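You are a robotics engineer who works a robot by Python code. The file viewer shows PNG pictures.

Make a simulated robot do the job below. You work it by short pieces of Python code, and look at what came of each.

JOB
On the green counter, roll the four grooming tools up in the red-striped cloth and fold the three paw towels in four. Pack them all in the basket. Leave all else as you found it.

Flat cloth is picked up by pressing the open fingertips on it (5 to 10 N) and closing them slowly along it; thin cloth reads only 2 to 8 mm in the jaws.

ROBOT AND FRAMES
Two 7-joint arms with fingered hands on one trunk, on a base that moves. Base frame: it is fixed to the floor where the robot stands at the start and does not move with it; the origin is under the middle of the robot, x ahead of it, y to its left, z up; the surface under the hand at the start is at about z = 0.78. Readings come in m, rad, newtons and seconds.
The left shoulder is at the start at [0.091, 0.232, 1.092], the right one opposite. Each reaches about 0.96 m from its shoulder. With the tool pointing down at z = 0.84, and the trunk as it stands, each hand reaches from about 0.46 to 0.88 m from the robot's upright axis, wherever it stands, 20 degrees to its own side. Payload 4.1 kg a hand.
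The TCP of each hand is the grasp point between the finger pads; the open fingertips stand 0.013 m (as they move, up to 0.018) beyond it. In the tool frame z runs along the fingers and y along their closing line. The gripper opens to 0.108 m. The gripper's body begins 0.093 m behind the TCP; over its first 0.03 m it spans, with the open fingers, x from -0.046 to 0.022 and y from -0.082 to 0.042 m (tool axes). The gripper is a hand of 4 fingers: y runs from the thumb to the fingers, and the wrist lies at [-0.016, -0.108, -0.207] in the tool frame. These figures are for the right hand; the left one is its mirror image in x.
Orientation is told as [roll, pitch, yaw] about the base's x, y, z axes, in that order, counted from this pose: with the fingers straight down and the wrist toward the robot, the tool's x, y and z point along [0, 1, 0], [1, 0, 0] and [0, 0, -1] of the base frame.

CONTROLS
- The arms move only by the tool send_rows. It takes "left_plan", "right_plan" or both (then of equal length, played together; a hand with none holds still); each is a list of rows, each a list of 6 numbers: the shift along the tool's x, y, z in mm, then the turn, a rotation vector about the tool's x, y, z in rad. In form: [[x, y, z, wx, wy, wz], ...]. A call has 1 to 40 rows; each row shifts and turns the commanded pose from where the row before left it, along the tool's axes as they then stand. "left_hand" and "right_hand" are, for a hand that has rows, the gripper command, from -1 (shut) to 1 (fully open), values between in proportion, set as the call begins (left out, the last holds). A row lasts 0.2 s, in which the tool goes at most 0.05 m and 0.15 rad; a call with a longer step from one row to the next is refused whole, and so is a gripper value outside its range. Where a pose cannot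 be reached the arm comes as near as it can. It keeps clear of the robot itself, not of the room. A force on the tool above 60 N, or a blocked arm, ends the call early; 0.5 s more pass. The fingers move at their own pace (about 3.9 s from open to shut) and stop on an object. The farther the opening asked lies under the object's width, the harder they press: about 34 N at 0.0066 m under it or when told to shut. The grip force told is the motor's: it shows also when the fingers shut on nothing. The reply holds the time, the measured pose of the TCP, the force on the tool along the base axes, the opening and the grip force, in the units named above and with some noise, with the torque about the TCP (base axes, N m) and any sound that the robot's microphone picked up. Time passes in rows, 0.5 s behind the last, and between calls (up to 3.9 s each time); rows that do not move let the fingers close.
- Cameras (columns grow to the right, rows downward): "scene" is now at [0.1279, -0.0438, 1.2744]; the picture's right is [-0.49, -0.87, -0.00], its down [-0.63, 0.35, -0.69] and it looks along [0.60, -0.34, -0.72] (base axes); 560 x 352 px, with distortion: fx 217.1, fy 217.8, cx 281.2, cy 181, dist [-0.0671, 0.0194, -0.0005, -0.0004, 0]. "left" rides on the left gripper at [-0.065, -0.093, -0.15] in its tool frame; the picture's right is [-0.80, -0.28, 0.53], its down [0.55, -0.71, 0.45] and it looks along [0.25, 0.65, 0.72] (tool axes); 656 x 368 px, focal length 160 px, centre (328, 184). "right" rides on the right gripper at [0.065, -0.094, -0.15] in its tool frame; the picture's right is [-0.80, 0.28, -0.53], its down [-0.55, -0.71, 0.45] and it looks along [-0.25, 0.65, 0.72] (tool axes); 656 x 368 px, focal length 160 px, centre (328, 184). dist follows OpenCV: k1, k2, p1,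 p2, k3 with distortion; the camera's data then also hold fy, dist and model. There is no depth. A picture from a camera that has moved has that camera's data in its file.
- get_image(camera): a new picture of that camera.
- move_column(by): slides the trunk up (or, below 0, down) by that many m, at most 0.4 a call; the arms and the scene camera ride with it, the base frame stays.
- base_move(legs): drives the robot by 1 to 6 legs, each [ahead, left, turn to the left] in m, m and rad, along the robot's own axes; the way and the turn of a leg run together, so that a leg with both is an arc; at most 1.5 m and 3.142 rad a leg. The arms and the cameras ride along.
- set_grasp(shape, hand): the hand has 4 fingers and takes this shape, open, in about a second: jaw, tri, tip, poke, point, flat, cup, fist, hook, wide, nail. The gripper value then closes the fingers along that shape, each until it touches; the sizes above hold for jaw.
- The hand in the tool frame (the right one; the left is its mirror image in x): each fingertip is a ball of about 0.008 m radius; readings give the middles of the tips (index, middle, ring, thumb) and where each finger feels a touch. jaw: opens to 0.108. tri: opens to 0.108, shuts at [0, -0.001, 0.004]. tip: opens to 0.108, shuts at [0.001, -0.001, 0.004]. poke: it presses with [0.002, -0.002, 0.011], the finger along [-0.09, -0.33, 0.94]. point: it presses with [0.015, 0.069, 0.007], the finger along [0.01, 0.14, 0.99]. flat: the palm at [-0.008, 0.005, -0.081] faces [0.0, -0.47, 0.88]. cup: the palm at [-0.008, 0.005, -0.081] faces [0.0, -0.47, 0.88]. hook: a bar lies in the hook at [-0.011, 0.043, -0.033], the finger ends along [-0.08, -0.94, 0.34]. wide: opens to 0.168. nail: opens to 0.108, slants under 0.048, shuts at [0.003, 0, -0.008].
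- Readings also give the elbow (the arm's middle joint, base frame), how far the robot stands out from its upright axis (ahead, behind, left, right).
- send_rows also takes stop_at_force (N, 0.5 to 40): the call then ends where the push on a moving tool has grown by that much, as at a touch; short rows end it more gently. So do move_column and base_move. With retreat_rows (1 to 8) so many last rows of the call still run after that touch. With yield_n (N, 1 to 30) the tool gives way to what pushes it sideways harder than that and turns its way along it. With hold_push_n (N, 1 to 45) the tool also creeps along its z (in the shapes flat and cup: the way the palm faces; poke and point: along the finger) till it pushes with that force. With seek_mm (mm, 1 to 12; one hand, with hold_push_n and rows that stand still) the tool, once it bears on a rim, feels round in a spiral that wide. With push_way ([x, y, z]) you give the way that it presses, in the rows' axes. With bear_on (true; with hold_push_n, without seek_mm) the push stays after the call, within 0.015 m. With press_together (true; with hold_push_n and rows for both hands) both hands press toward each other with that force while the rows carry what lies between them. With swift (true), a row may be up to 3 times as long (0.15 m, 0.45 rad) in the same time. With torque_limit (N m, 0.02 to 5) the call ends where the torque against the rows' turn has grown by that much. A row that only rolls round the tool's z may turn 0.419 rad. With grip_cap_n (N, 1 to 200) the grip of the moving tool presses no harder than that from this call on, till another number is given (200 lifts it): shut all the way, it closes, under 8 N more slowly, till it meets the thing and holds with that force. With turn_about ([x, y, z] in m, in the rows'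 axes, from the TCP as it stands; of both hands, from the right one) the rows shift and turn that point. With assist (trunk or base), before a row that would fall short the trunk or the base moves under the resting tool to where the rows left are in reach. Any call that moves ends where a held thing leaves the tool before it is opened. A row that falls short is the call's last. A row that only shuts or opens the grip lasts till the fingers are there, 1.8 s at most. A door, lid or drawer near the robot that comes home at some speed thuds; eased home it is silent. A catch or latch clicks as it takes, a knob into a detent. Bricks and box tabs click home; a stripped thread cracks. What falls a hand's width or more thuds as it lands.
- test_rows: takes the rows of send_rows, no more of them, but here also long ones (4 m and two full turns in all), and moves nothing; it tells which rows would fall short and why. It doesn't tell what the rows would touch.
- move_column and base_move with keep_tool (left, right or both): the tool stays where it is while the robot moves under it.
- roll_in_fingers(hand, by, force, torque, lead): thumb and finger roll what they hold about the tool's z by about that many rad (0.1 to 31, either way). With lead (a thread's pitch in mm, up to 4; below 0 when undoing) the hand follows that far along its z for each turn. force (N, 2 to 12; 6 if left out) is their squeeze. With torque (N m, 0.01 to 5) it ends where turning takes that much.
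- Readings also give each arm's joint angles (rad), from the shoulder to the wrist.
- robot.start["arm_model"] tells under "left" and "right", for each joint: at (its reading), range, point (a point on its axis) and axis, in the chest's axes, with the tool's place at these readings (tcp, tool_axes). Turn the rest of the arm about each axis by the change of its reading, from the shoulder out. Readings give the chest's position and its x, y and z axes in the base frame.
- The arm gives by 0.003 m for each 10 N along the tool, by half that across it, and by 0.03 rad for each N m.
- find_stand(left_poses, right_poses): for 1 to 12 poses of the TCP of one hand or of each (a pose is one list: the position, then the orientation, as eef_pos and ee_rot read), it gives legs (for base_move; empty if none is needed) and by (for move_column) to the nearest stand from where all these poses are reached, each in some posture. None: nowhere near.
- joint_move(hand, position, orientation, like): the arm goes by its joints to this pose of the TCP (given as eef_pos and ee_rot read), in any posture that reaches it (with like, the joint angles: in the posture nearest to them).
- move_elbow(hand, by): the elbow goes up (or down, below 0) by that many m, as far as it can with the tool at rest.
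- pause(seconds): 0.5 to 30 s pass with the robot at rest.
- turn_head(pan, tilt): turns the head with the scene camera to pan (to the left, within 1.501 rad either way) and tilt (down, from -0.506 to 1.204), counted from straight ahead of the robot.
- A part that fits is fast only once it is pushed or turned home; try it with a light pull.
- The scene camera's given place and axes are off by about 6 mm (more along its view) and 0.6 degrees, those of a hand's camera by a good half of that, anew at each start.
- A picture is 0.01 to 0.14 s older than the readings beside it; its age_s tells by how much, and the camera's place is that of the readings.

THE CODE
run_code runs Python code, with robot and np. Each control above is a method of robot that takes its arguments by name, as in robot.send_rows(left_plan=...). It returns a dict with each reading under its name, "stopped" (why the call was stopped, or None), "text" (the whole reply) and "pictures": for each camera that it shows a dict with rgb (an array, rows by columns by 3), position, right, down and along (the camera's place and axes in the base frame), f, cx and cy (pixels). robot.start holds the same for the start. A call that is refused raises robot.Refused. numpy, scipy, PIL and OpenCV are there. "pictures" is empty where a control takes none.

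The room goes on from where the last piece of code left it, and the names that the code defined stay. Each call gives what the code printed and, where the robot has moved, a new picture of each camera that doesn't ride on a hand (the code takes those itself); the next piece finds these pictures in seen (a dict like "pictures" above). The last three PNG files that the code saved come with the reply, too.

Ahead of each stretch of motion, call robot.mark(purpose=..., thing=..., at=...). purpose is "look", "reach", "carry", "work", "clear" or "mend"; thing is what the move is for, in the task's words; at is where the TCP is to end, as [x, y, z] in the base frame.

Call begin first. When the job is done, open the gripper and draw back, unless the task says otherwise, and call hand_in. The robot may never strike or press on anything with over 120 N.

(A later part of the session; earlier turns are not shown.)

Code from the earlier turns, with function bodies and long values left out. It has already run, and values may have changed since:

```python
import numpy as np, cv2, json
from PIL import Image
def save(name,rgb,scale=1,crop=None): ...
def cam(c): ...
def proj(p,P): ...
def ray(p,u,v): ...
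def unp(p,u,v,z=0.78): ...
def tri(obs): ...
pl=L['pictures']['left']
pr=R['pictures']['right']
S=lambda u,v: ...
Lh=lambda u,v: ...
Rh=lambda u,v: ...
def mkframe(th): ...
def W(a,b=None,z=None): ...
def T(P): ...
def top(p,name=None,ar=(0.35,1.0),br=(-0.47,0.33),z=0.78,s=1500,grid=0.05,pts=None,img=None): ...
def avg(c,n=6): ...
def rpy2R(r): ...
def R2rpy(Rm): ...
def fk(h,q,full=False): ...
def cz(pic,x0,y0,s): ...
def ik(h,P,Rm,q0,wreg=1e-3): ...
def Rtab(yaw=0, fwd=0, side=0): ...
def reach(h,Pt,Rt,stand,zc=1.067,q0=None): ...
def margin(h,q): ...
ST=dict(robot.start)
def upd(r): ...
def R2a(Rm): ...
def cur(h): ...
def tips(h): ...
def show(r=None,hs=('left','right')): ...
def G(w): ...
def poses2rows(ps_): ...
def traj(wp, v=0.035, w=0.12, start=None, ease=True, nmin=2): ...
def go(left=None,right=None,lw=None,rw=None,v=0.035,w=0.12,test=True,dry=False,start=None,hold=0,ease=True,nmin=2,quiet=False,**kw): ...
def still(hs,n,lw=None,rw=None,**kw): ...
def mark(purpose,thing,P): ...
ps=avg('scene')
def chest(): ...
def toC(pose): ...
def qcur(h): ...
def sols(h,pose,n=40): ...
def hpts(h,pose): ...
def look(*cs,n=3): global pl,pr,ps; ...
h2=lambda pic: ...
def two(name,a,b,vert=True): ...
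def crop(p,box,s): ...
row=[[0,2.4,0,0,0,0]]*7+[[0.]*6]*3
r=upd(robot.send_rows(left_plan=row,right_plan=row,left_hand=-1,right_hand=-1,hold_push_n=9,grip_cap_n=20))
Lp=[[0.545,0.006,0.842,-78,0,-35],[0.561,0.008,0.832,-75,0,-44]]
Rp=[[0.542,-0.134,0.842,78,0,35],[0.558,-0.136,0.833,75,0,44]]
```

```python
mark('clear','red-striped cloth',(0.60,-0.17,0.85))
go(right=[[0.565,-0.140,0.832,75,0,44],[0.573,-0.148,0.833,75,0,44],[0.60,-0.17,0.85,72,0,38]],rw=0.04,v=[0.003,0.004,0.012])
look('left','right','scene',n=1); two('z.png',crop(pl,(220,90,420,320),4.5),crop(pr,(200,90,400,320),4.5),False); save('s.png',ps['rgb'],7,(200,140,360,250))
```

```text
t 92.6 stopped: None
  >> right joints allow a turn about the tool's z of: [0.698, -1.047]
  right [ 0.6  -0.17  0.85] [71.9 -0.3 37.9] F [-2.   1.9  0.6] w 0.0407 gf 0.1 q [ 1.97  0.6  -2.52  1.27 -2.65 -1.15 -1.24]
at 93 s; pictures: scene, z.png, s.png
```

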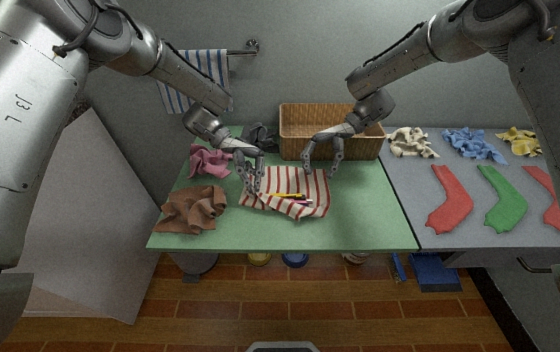

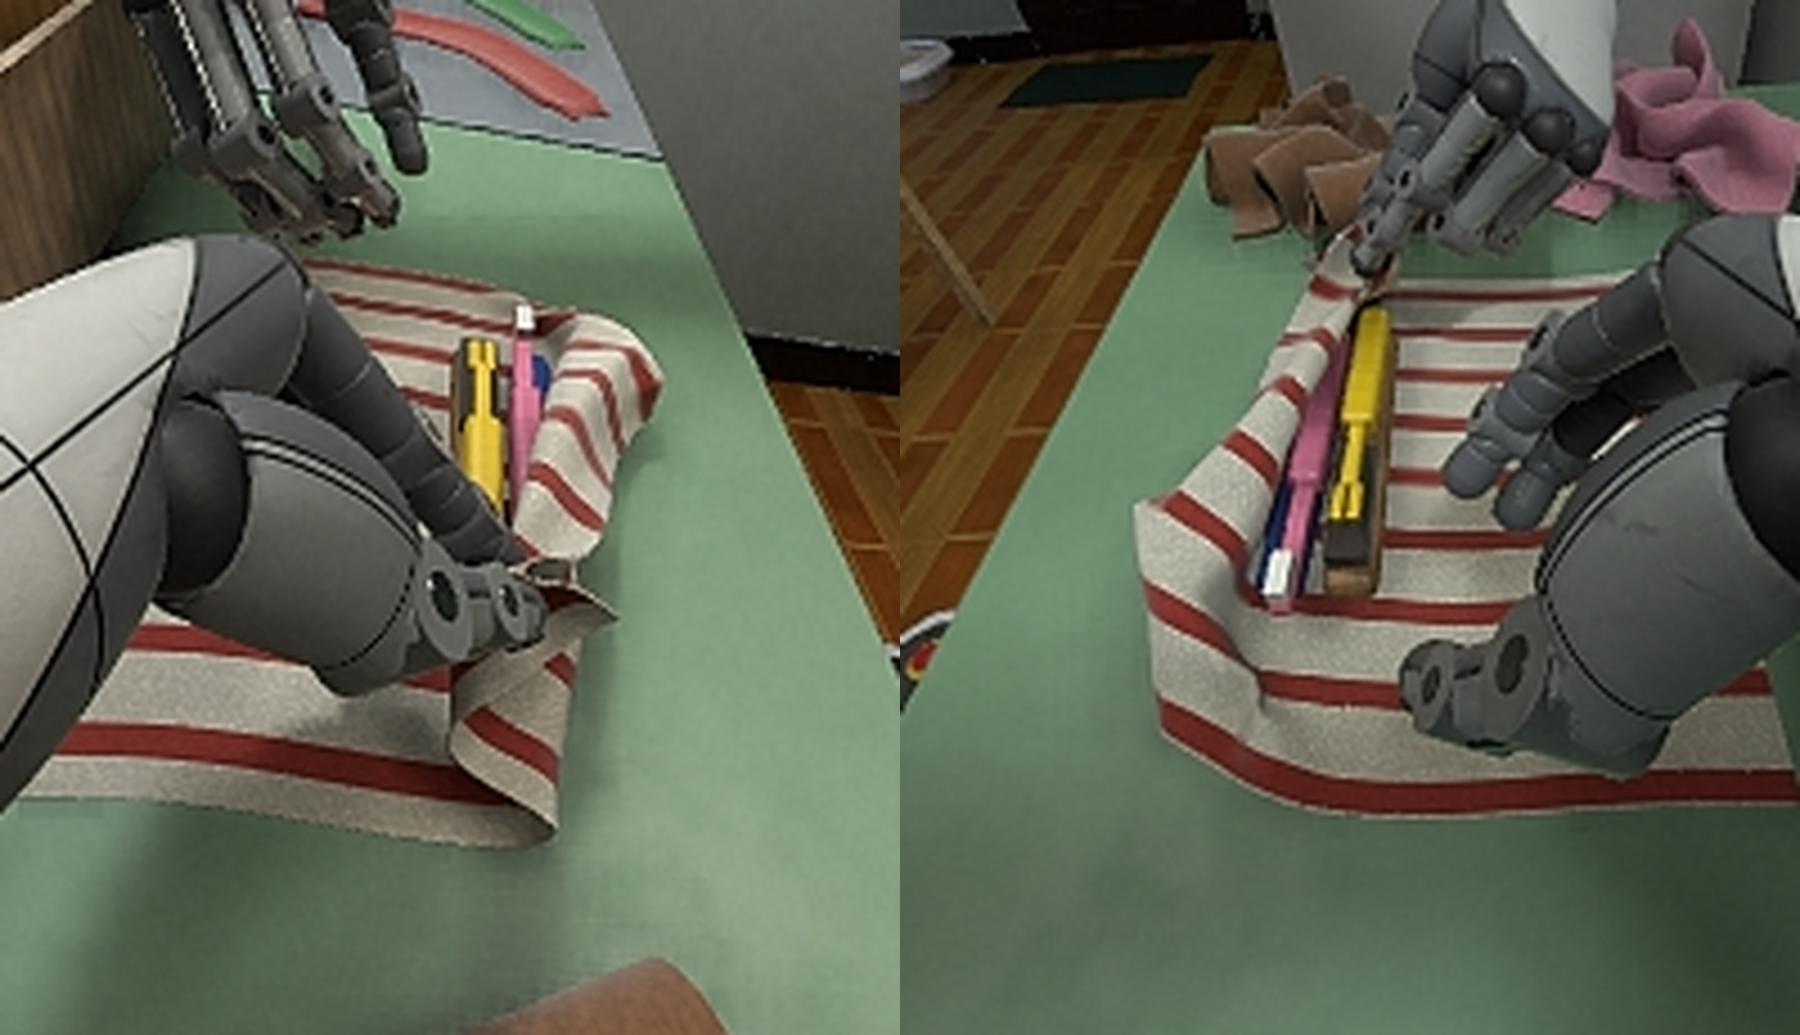

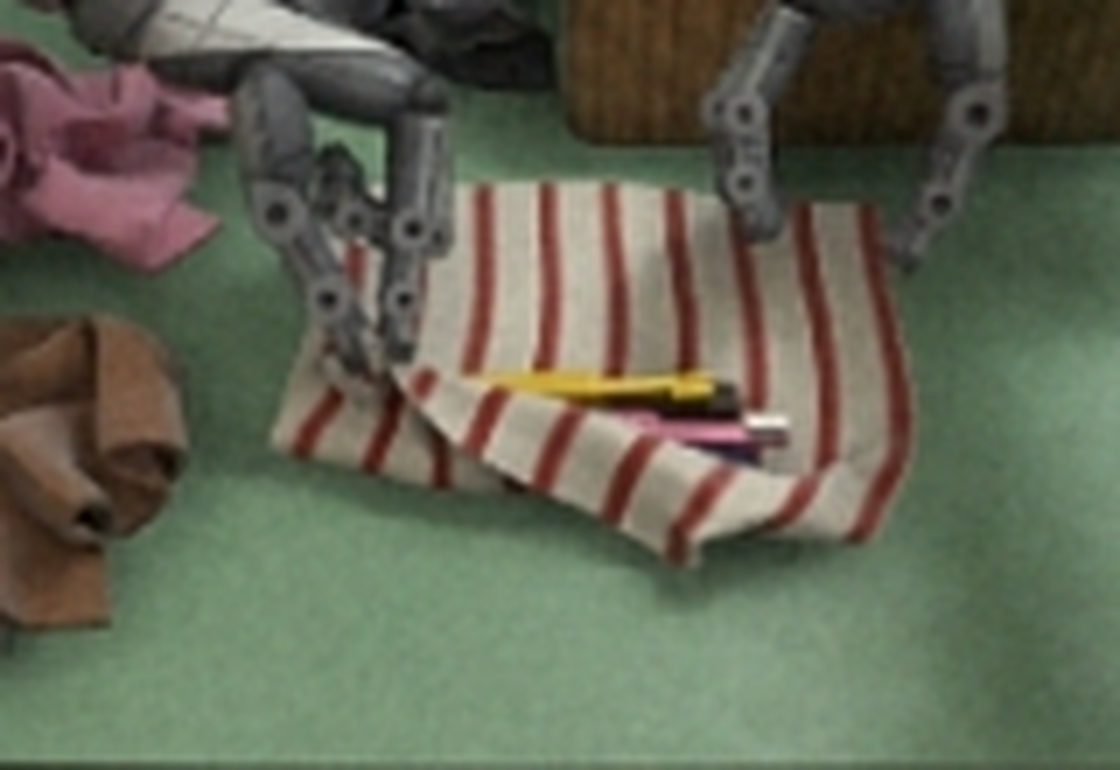

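```python
look('left','right','scene',n=3)
two('z.png',crop(pl,(300,140,390,250),10),crop(pr,(235,130,325,280),8),False); save('s.png',ps['rgb'],12,(235,175,340,230))
```

```text
at 93 s; pictures: z.png, s.png
```

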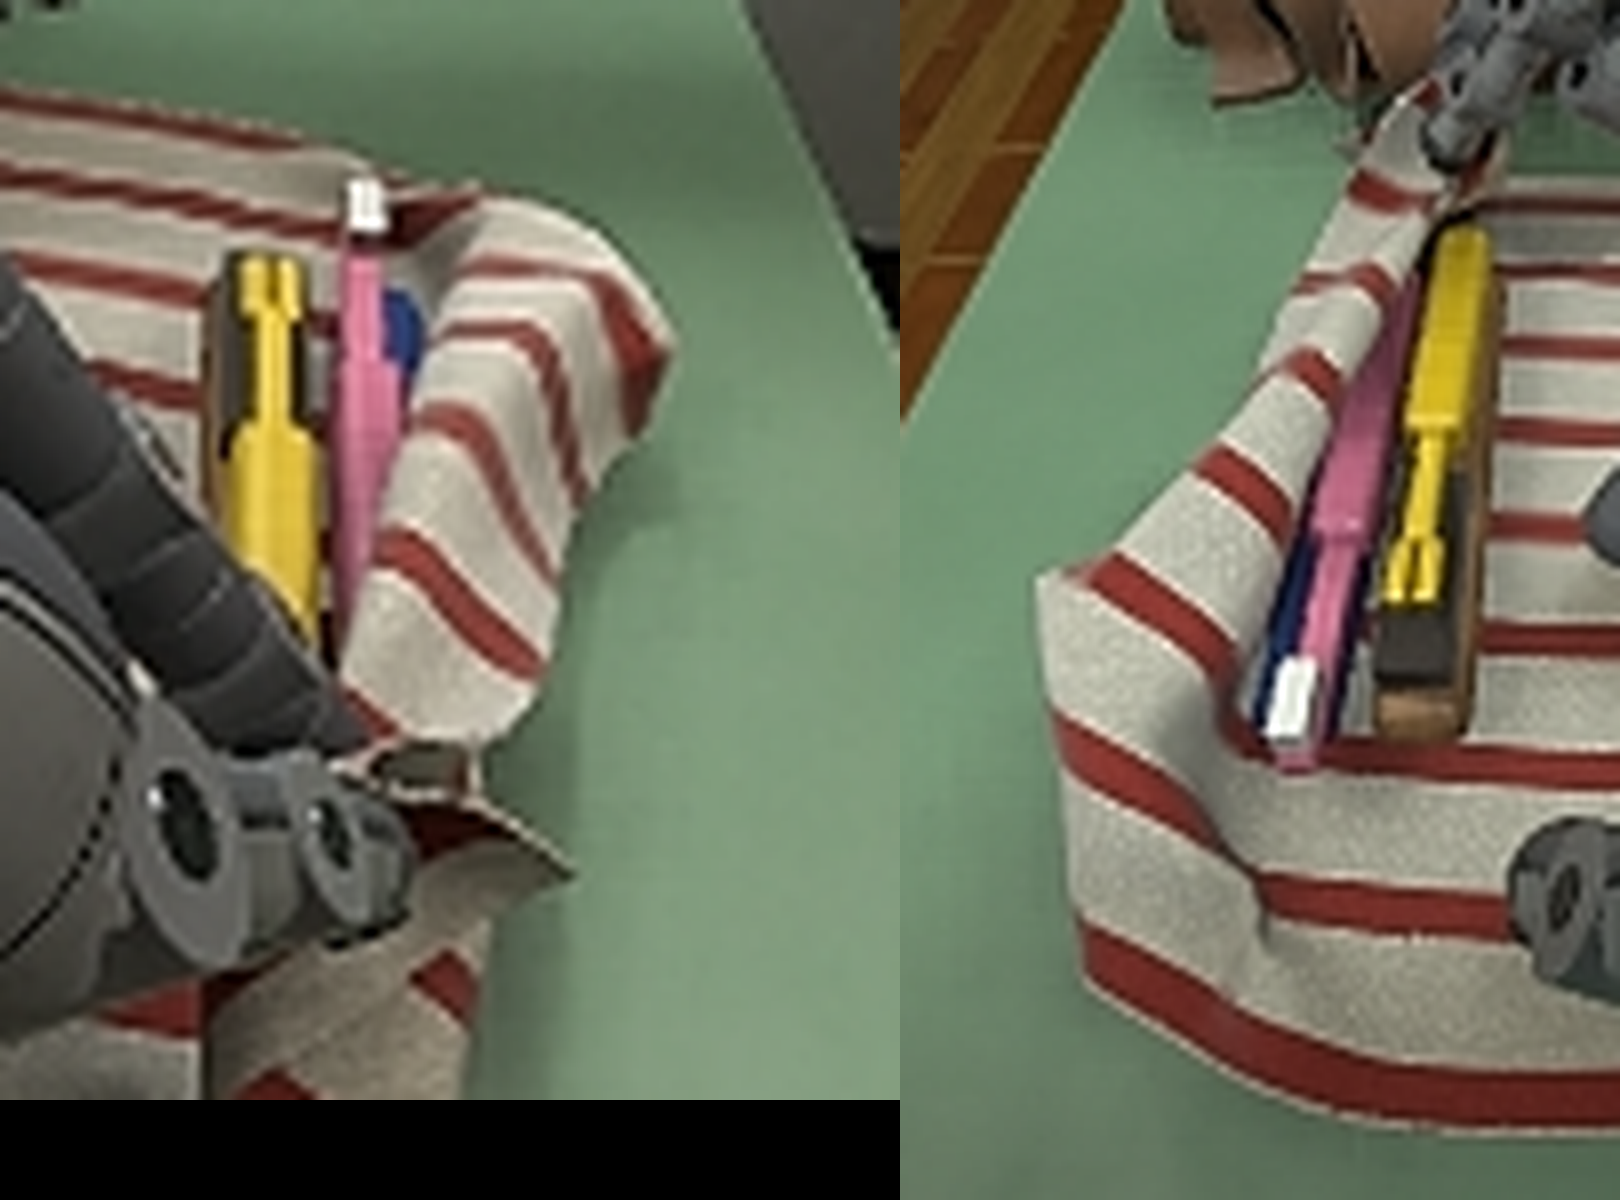

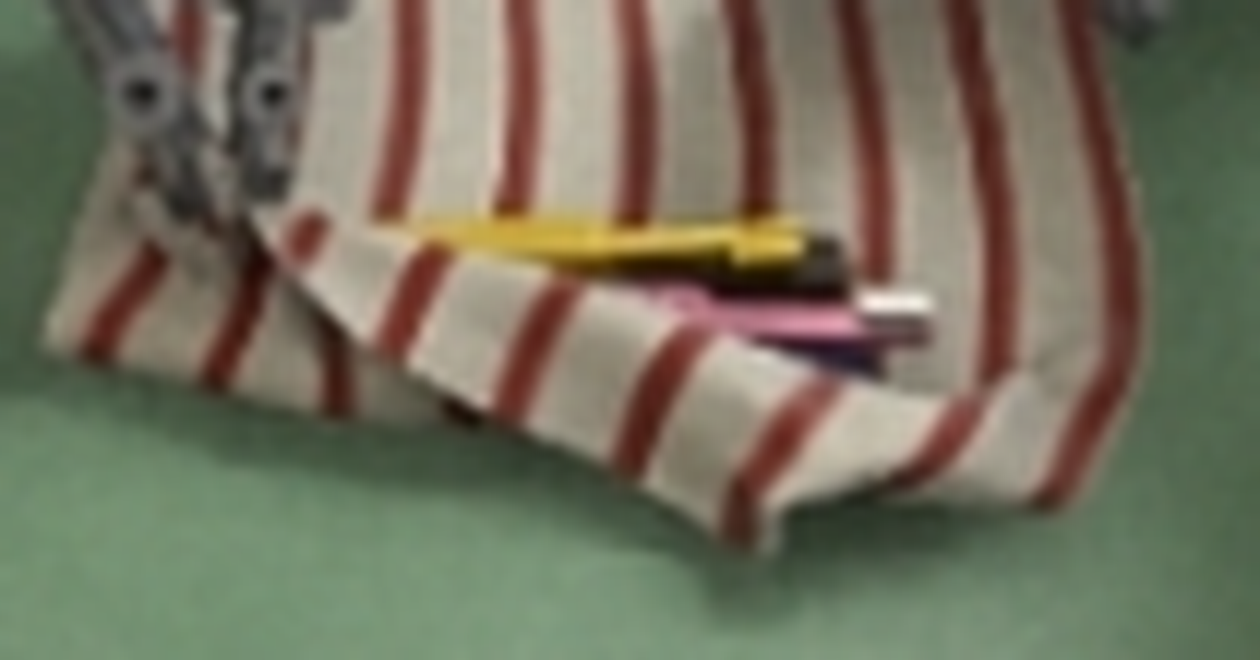

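```python
s_=cz(ps,235,175,12);l_=cz(pl,300,140,10);r_=lambda u,v:cz(pr,235,130,8)(u-900,v)
pts=dict(apex=[s_(768,550),l_(672,352),r_(1037,578)],e7=[s_(735,545),l_(635,432),r_(1098,562)],e6=[s_(628,474),l_(578,505),r_(1210,458)],e5=[s_(507,422),l_(552,578),r_(1292,362)],e4=[s_(390,355),l_(538,668),r_(1300,285)],side=[s_(1055,508),r_(1085,960)],brush_end=[s_(845,245),r_(1410,680),l_(265,258)],tb_head=[s_(930,300),l_(368,182),r_(1290,735)])
for k,o in pts.items():
    P,e=tri(o);print(k,T(P).round(3),np.abs(e).max())
```

```text
apex [ 0.475 -0.11   0.804] 3.7
e7 [ 0.481 -0.101  0.794] 4.3
e6 [ 0.499 -0.076  0.798] 4.7
e5 [ 0.512 -0.051  0.803] 4.2
e4 [ 0.518 -0.027  0.812] 2.1
side [ 0.494 -0.178  0.785] 1.8
brush_end [ 0.555 -0.133  0.8  ] 1.5
tb_head [ 0.535 -0.15   0.808] 2.3
at 93 s; pictures: none, as the robot has not moved
```

```python
mark('mend','near edge of the red-striped cloth (fell back)',(0.482,-0.09,0.812))
go(right=[[0.575,-0.17,0.875,58,0,22],[0.51,-0.13,0.87,25,12,5],[0.482,-0.093,0.835,2,28,0],[0.482,-0.09,0.8125,0,30,0]],rw=0.045,v=[0.03,0.03,0.025,0.01],w=0.13)
print(tips('right').round(4))
look('left','right','scene',n=2)
two('z.png',crop(pl,(300,120,440,260),6),crop(pr,(210,130,380,290),5.25),False); save('s.png',ps['rgb'],7,(200,140,360,250))
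```

```text
t 96.7 stopped: None
  >> right joints allow a turn about the tool's z of: [5.411, -0.698]
  right [ 0.482 -0.089  0.813] [ 0.2 30.2 -0.1] F [-0.2  1.5  0. ] w 0.0454 gf 0.0 q [ 1.85  0.29 -1.9   2.36 -2.53  1.93 -0.57]
[[ 0.51  -0.081  0.825]
 [ 0.51  -0.098  0.824]
 [ 0.509 -0.117  0.829]
 [ 0.457 -0.091  0.795]]
at 97 s; pictures: scene, z.png, s.png
```

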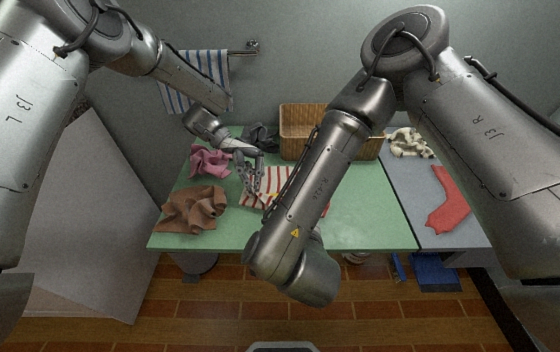

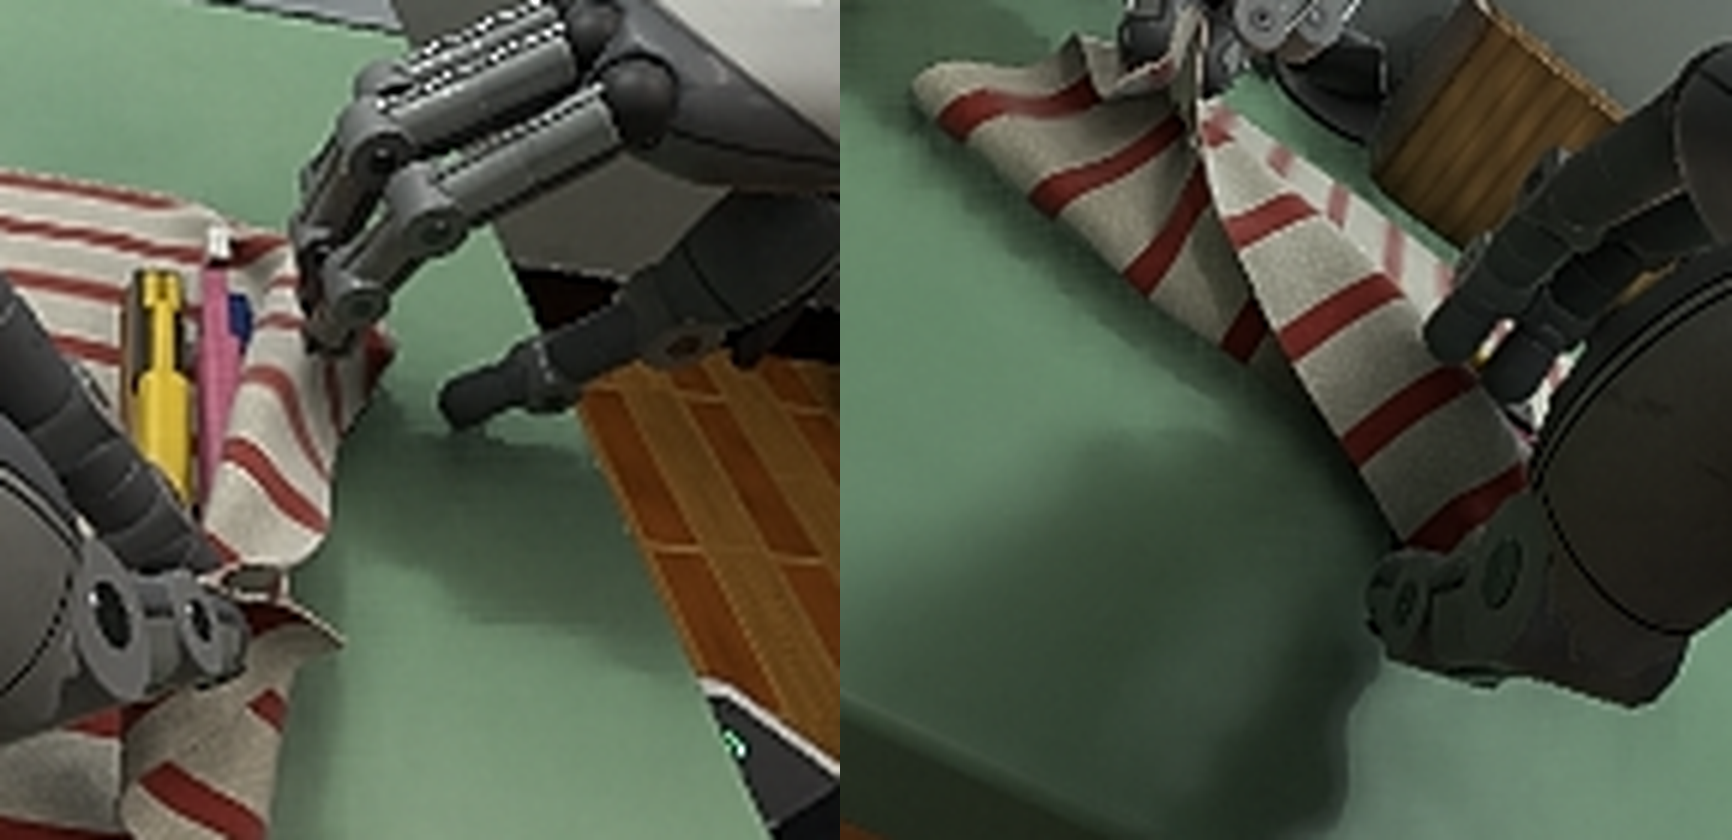

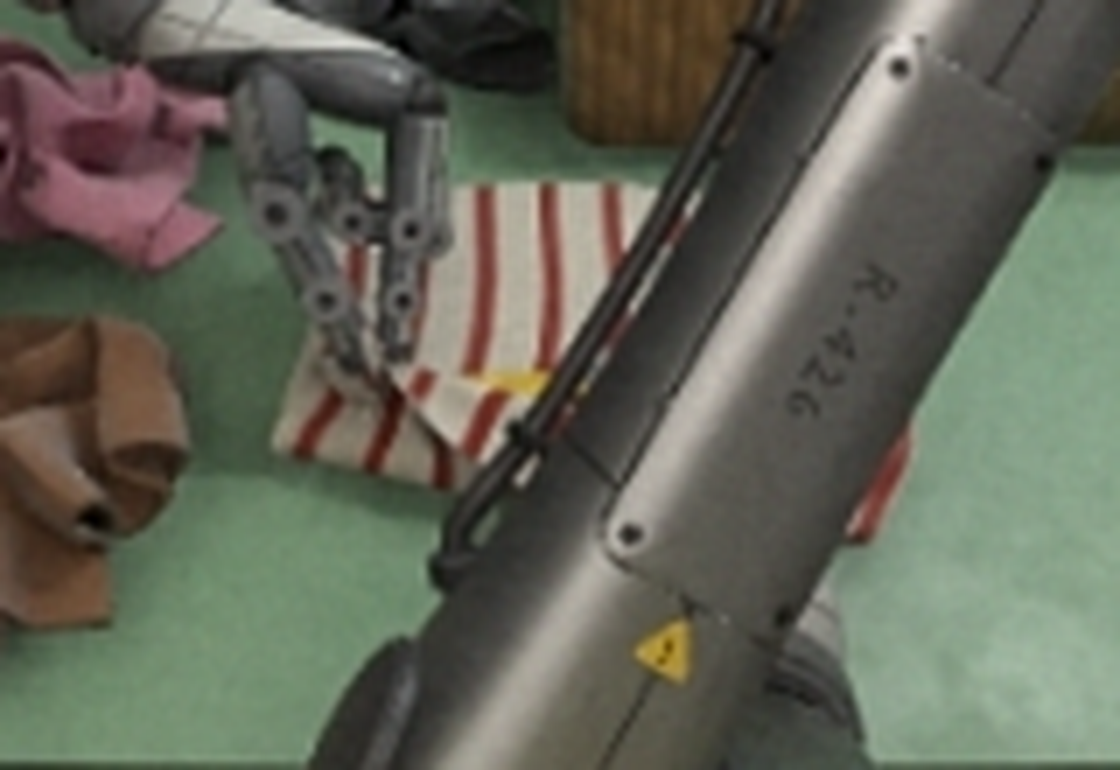

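```python
l_=cz(pl,300,120,6);r_=lambda u,v:cz(pr,210,130,5.25)(u-840,v)
pts=dict(e7=[l_(372,388),r_(1408,548)],e6=[l_(342,428),r_(1352,455)],e5=[l_(330,470),r_(1287,348)],e4=[l_(322,520),r_(1232,235)],c6=[l_(285,320),r_(1470,372)],c5=[l_(252,375),r_(1392,280)],thumb=[l_(442,405),r_(1370,600)])
for k,o in pts.items():
    P,e=tri(o);print(k,T(P).round(3),np.abs(e).max())
print([proj(pl,W(t)).round(1) for t in tips('right')],(np.array([458,405])/6+[300,120]))
```

```text
e7 [ 0.486 -0.097  0.786] 1.6
e6 [ 0.501 -0.076  0.79 ] 0.9
e5 [ 0.512 -0.049  0.8  ] 1.3
e4 [ 0.521 -0.023  0.813] 0.9
c6 [ 0.523 -0.092  0.816] 0.1
c5 [ 0.537 -0.063  0.82 ] 0.2
thumb [ 0.465 -0.09   0.787] 3.3
[array([357.2, 174.3]), array([355.7, 168.2]), array([355.1, 159.3]), array([379., 186.])] [376.333 187.5  ]
at 97 s; pictures: none, as the robot has not moved
```

```python
mark('mend','near edge of the red-striped cloth (fell back)',(0.535,-0.09,0.826))
go(right=[[0.492,-0.066,0.8145,0,30,0],[0.515,-0.058,0.814,0,30,0],[0.538,-0.060,0.814,0,30,0]],rw=0.06,v=0.009)
look('left','right',n=1)
a=Image.new('RGB',(1680,840));a.paste(crop(pl,(300,120,440,260),6),(0,0));a.paste(crop(pr,(210,130,370,290),5.25),(840,0));a.save('z0.png')
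```

```text
t 99.2 stopped: None
  >> right joints allow a turn about the tool's z of: [5.411, -0.698]
  right [ 0.537 -0.061  0.814] [-0.3 30.   0.2] F [-1.   1.3  0.9] w 0.0576 gf 0.1 q [ 2.01  0.24 -2.02  2.17 -2.46  1.64 -0.52]
at 99 s; pictures: scene, z0.png
```

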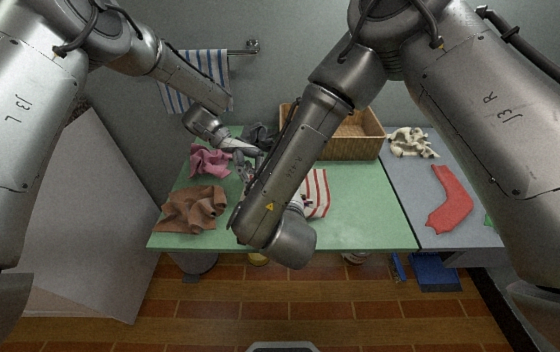

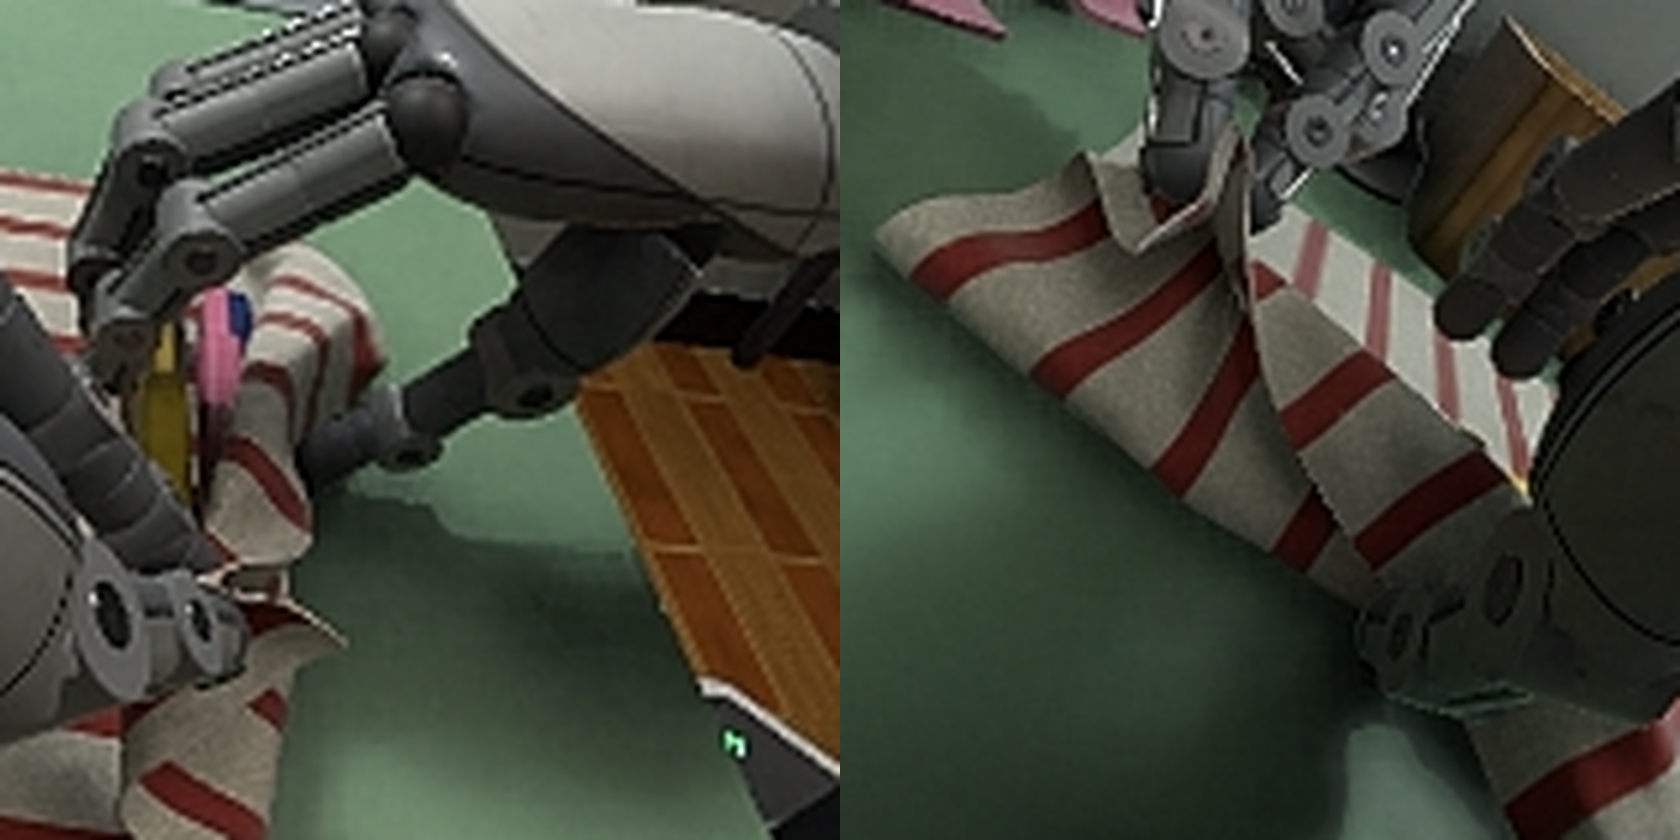

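```python
look('left','right',n=4)
def gam(im,g=0.6): return Image.fromarray((255*(np.asarray(im)/255.)**g).astype(np.uint8))
two('z.png',gam(crop(pl,(330,165,385,220),15)),gam(crop(pr,(280,205,340,265),13.75),0.5),False)
```

```text
at 99 s; pictures: z.png
```

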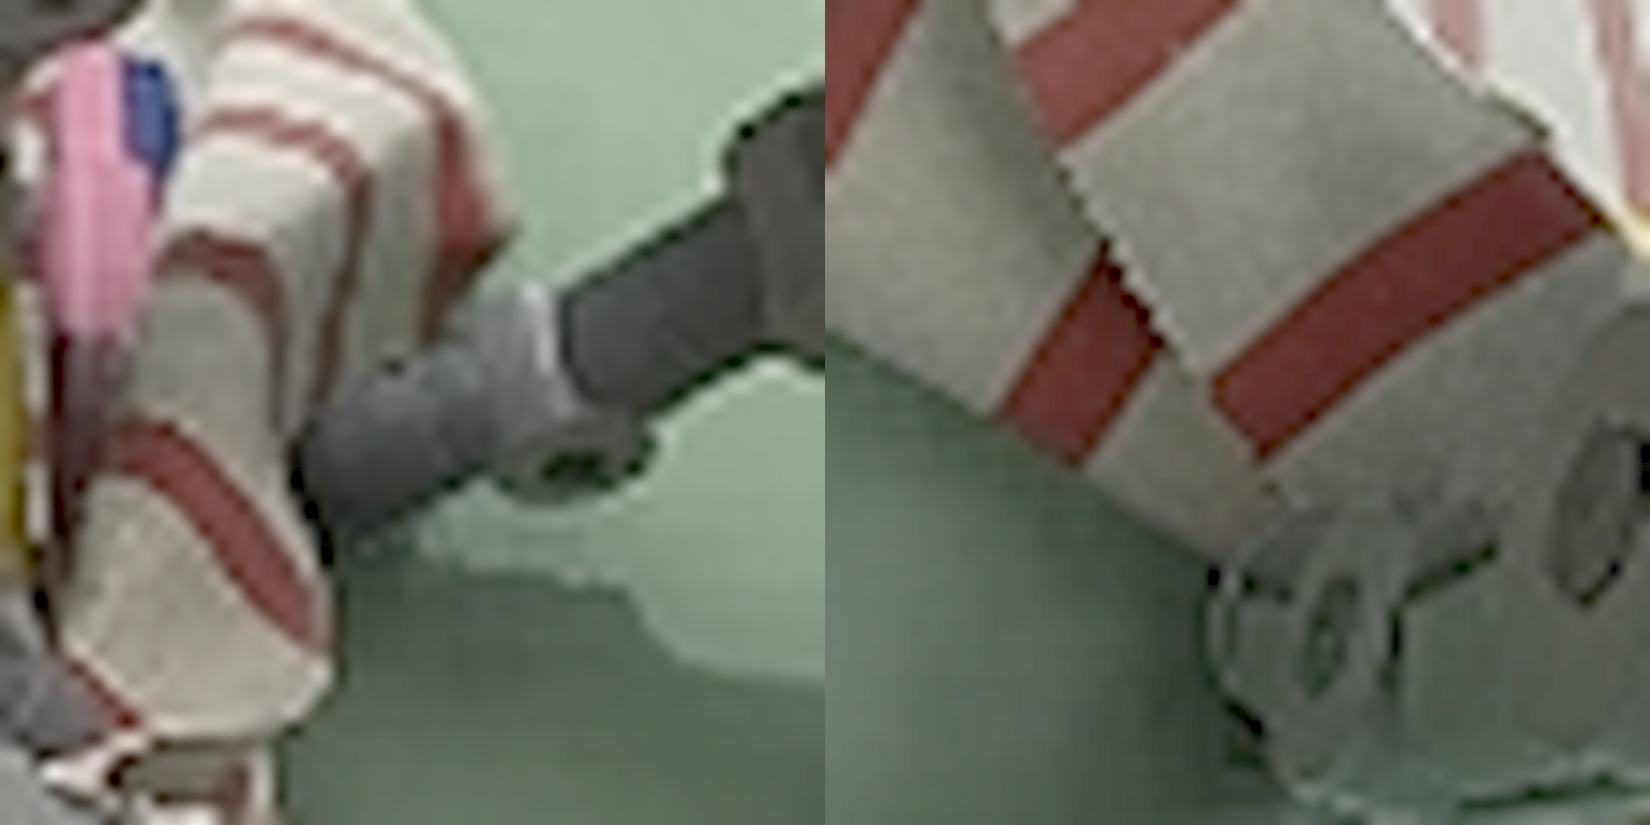

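```python
mark('mend','near edge of the red-striped cloth (fell back)',(0.497,0.006,0.842))
go(left=[[0.545,0.007,0.850,-75,0,-42],[0.518,0.006,0.854,-75,0,-36],[0.494,0.006,0.844,-75,0,-30]],right=[[0.515,-0.068,0.814,0,30,0],[0.50,-0.075,0.814,0,30,0],[0.488,-0.08,0.814,0,30,0]],v=0.011)
look('left','right',n=2)
two('z.png',gam(crop(pl,(280,100,420,260),5.25),0.8),gam(crop(pr,(210,130,370,290),5.25),0.7),False)
```

```text
t 102.2 stopped: None
  >> left joints allow a turn about the tool's z of: [1.745, -0.873] | right joints allow a turn about the tool's z of: [5.411, -0.698]
  left [0.494 0.005 0.844] [-75.   -0.  -29.9] F [ 1.  -2.2 -0.3] w 0.0 gf 19.9 q [ 2.15  0.65 -2.52  1.75 -2.57 -0.78 -1.47]
  right [ 0.488 -0.08   0.814] [ 0.2 29.9  0.2] F [ 0.6  0.1 -0.9] w 0.0576 gf 0.1 q [ 2.    0.2  -2.    2.31 -2.44  1.79 -0.42]
at 102 s; pictures: scene, z.png
```

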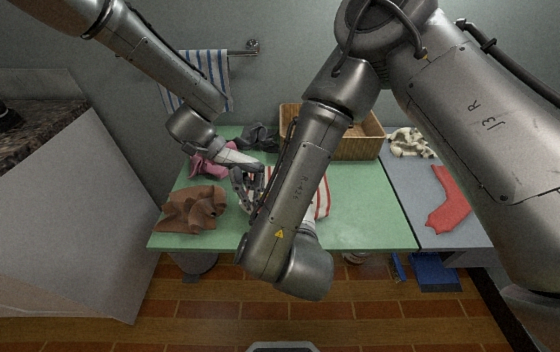

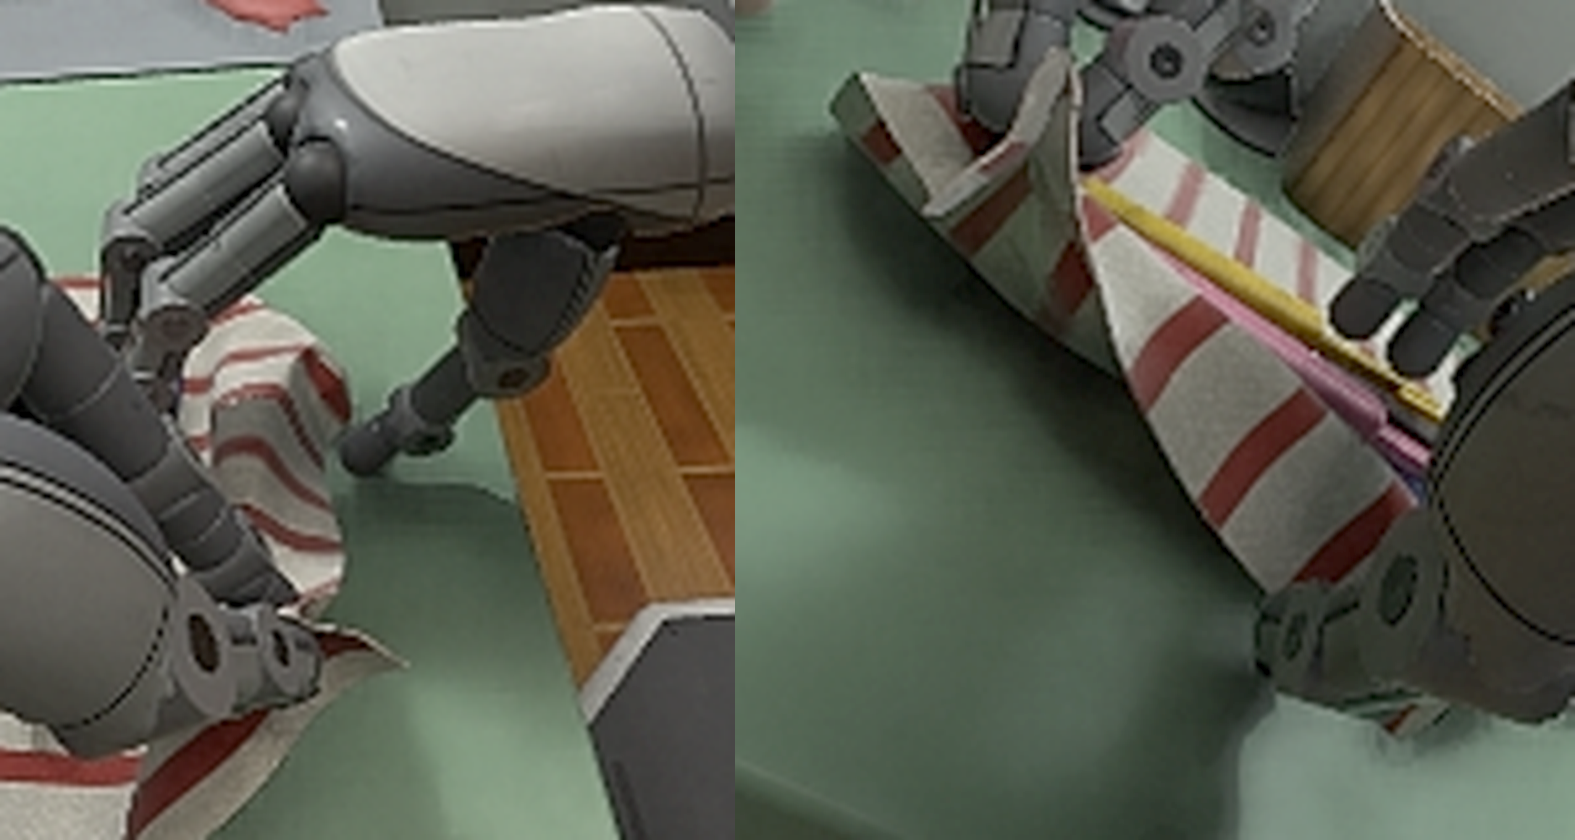

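```python
l_=cz(pl,280,100,5.25);r_=lambda u,v:cz(pr,210,130,5.25)(u-735,v)
pts=dict(e4=[l_(340,545),r_(1140,400)],e5=[l_(326,500),r_(1212,520)],e6=[l_(322,468),r_(1290,600)],c5=[l_(222,445),r_(1315,395)],c6=[l_(222,395),r_(1410,492)])
for k,o in pts.items():
    P,e=tri(o);print(k,T(P).round(3),np.abs(e).max())
print(tips('right'))
two('z.png',gam(crop(pl,(305,155,365,225),12),0.8),gam(crop(pr,(275,190,345,260),12),0.6),False)
```

```text
e4 [ 0.473 -0.033  0.811] 0.8
e5 [ 0.474 -0.06   0.794] 1.5
e6 [ 0.474 -0.084  0.785] 0.5
c5 [ 0.505 -0.069  0.815] 0.4
c6 [ 0.506 -0.103  0.805] 1.0
[[ 0.523 -0.071  0.829]
 [ 0.523 -0.089  0.829]
 [ 0.522 -0.108  0.833]
 [ 0.457 -0.083  0.793]]
at 102 s; pictures: z.png
```

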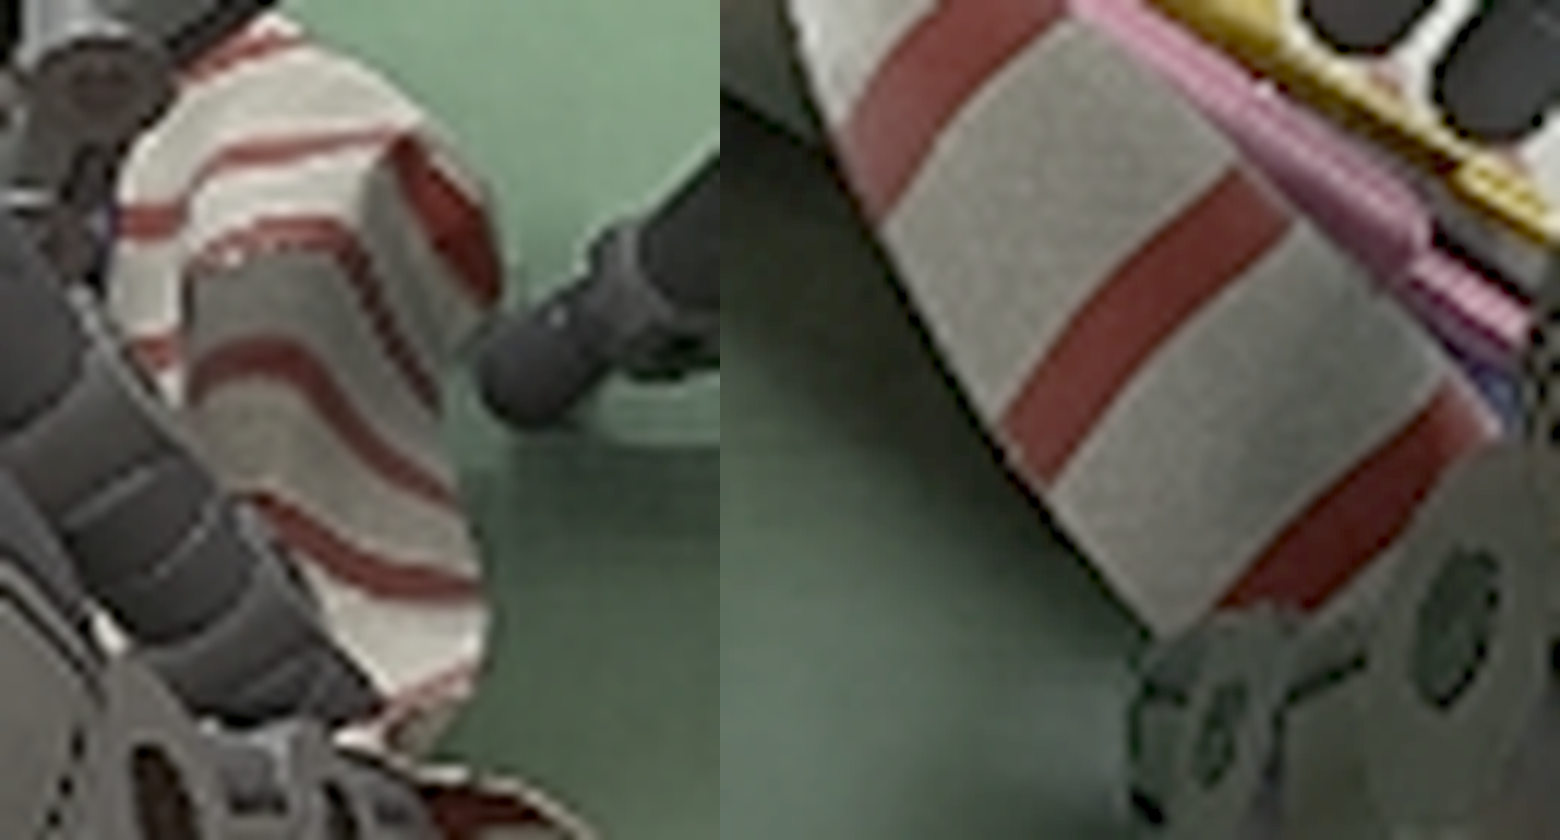

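```python
def caps(h,pose,wid,shape='jaw'):
    s=1 if h=='right' else -1; yt=wid/2+0.008; C=[]
    for i,(x,xk) in enumerate(((0.009,0.012),(-0.010,-0.012),(-0.028,-0.036))):
        if shape=='tip' and i>0: P=[(xk,0.028,-0.08),(x,0.03,-0.035),(x,0.005,-0.035),(x,-0.004,-0.058)]
        else: P=[(xk,0.030,-0.082),(x,min(yt+0.018,0.068),-0.038),(x,yt+0.006,-0.014),(x,yt,0.004)]
        C+=[(P[j],P[j+1],0.0095) for j in range(3)]
        C+=[((xk,0.028,-0.085),(xk*0.7-0.004,-0.045,-0.15),0.015)]
    Tm=[(-0.005,-0.055,-0.10),(-0.003,-min(yt+0.03,0.062),-0.048),(0,-min(yt+0.01,0.062),-0.015),(0,-yt,0.003)]
    C+=[(Tm[0],Tm[1],0.02),(Tm[1],Tm[2],0.011),(Tm[2],Tm[3],0.009)]
    C+=[((-0.016,-0.06,-0.15),(-0.016,-0.135,-0.245),0.042),((0.0,-0.09,-0.17),(0.065,-0.094,-0.15),0.01),((0.065,-0.094,-0.15),(0.068,-0.10,-0.16),0.018)]
    pose=np.array(pose,float);Rm=Rtab(*pose[3:]);out=[]
    for a,b,r in C:
        a=np.array(a)*[s,1,1];b=np.array(b)*[s,1,1]
        for t in np.linspace(0,1,7): out.append(np.r_[pose[:3]+Rm@(a+(b-a)*t),r])
    return np.array(out)
def hh(pL,wL,pR,wR,sL='tip',sR='jaw'):
    A=caps('left',pL,wL,sL);B=caps('right',pR,wR,sR)
    d=np.linalg.norm(A[:,None,:3]-B[None,:,:3],axis=-1)-A[:,None,3]-B[None,:,3]
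    i,j=np.unravel_index(d.argmin(),d.shape); return round(d.min(),4),i//7,j//7
def by_thumb(P,yaw,fwd,side,wid,h='right'):
    return np.r_[np.array(P)-Rtab(yaw,fwd,side)@np.array([0,-(wid/2+0.008),0.003]),yaw,fwd,side]
cl=cur('left')
path=[by_thumb(P,y,30,0,0.058) for P,y in (((0.455,-0.05,0.7925),-22),((0.466,-0.04,0.7925),-35),((0.494,-0.052,0.7925),-35),((0.497,-0.075,0.802),-25),((0.494,-0.10,0.815),-10))]
for q in path: print(q.round(3),hh(cl,0,q,0.058),hh(cl+[0,0,0,0,0,-12],0,q,0.058))
go(right=path,v=0.009,dry=True);
```

```text
[  0.483  -0.061   0.814 -22.     30.      0.   ] (np.float64(0.0226), np.int64(0), np.int64(0)) (np.float64(0.0274), np.int64(0), np.int64(0))
[  0.491  -0.058   0.814 -35.     30.      0.   ] (np.float64(0.0156), np.int64(0), np.int64(3)) (np.float64(0.0227), np.int64(0), np.int64(0))
[  0.519  -0.07    0.814 -35.     30.      0.   ] (np.float64(0.0092), np.int64(0), np.int64(3)) (np.float64(0.0147), np.int64(2), np.int64(12))
[  0.525  -0.088   0.823 -25.     30.      0.   ] (np.float64(0.0296), np.int64(0), np.int64(3)) (np.float64(0.0344), np.int64(2), np.int64(12))
[  0.524  -0.105   0.836 -10.     30.      0.   ] (np.float64(0.0503), np.int64(3), np.int64(3)) (np.float64(0.0602), np.int64(3), np.int64(3))
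16 rows: every row is in reach
right fingertips at the last pose, as now bent (base frame): [[0.472, -0.317, 0.851], [0.462, -0.332, 0.851], [0.451, -0.347, 0.855], [0.41, -0.291, 0.815]]
at 102 s; pictures: scene
```

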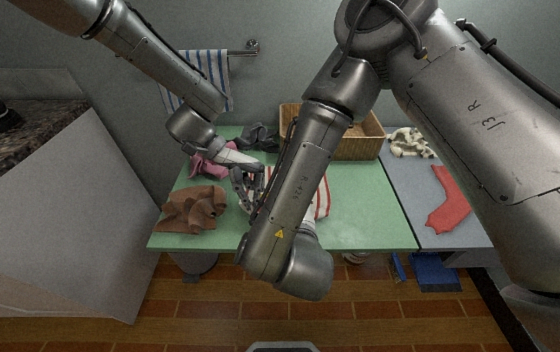

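```python
mark('mend','near edge of the red-striped cloth (fell back)',path[2])
go(right=path[:3],v=0.009,w=0.11)
look('left','right',n=2)
two('z.png',gam(crop(pl,(280,100,420,260),5.25),0.8),gam(crop(pr,(210,130,370,290),5.25),0.7),False)
```

```text
t 104.9 stopped: None
  >> right joints allow a turn about the tool's z of: [0.524, -2.094]
  right [ 0.519 -0.07   0.814] [-35.   30.1  -0.4] F [ 1.   1.8 -0.7] w 0.058 gf 0.0 q [ 2.03  0.07 -1.98  1.83 -1.88  1.78 -0.38]
at 105 s; pictures: scene, z.png
```

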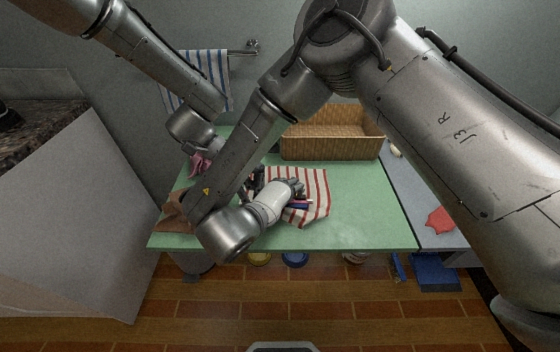

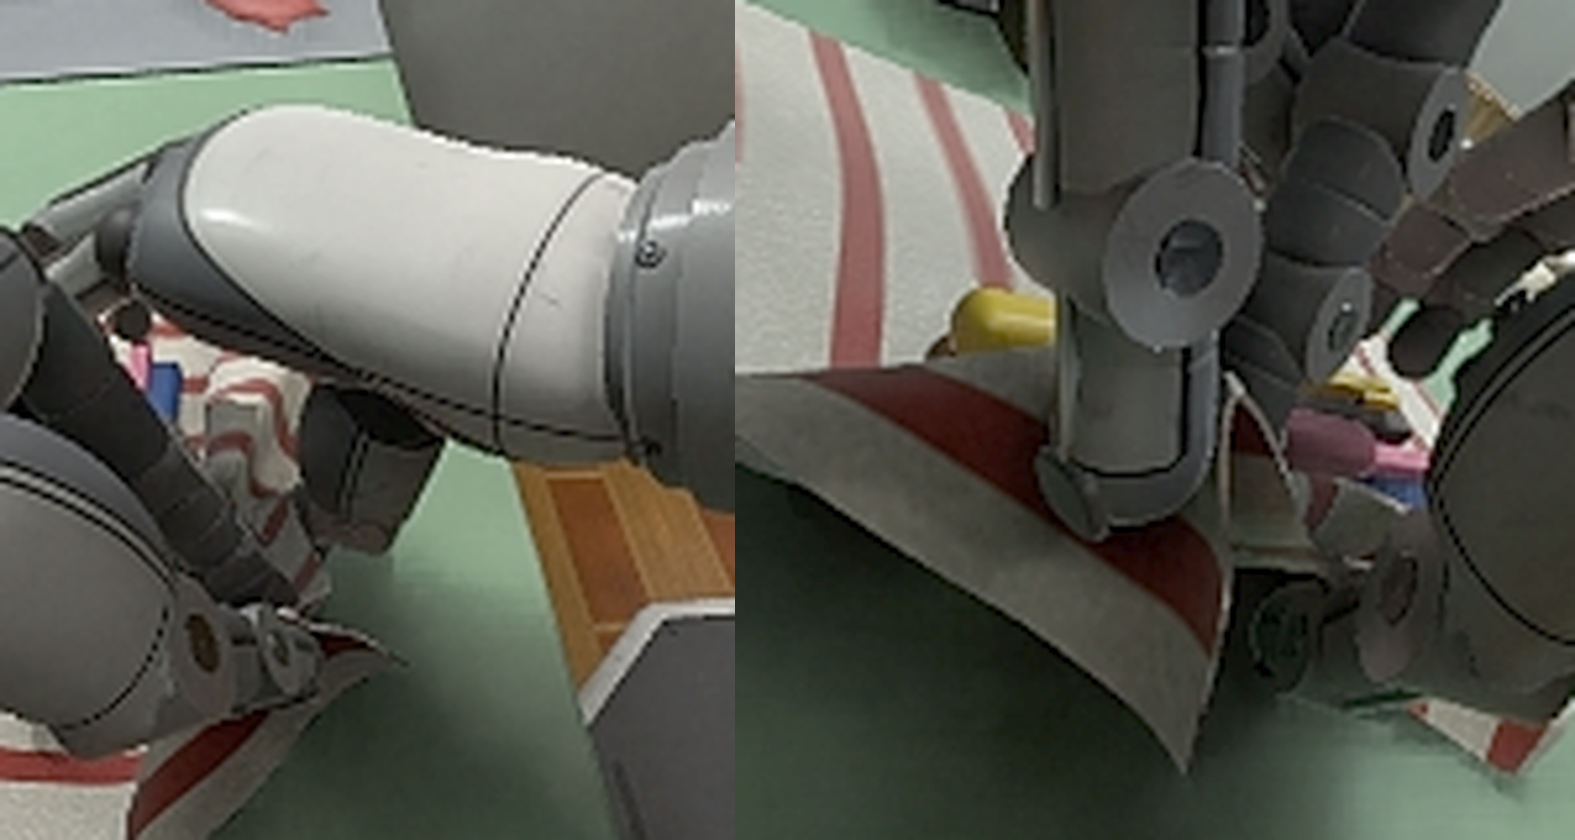

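```python
path=[by_thumb(P,y,30,0,0.058) for P,y in (((0.493,-0.068,0.802),-30),((0.489,-0.095,0.810),-18),((0.485,-0.125,0.814),-6))]
mark('mend','near edge of the red-striped cloth (fell back)',path[2])
go(right=path,v=0.009,w=0.11)
look('left','right',n=2)
two('z.png',gam(crop(pl,(280,100,420,260),5.25),0.8),gam(crop(pr,(210,130,390,310),4.67),0.7),False)
```

```text
t 107.2 stopped: None
  >> right joints allow a turn about the tool's z of: [5.411, -0.698]
  right [ 0.515 -0.129  0.835] [-5.8 29.9  0.1] F [ 0.9  0.3 -0.4] w 0.058 gf 0.1 q [ 2.13  0.24 -2.13  2.33 -2.36  1.64 -0.3 ]
at 107 s; pictures: scene, z.png
```

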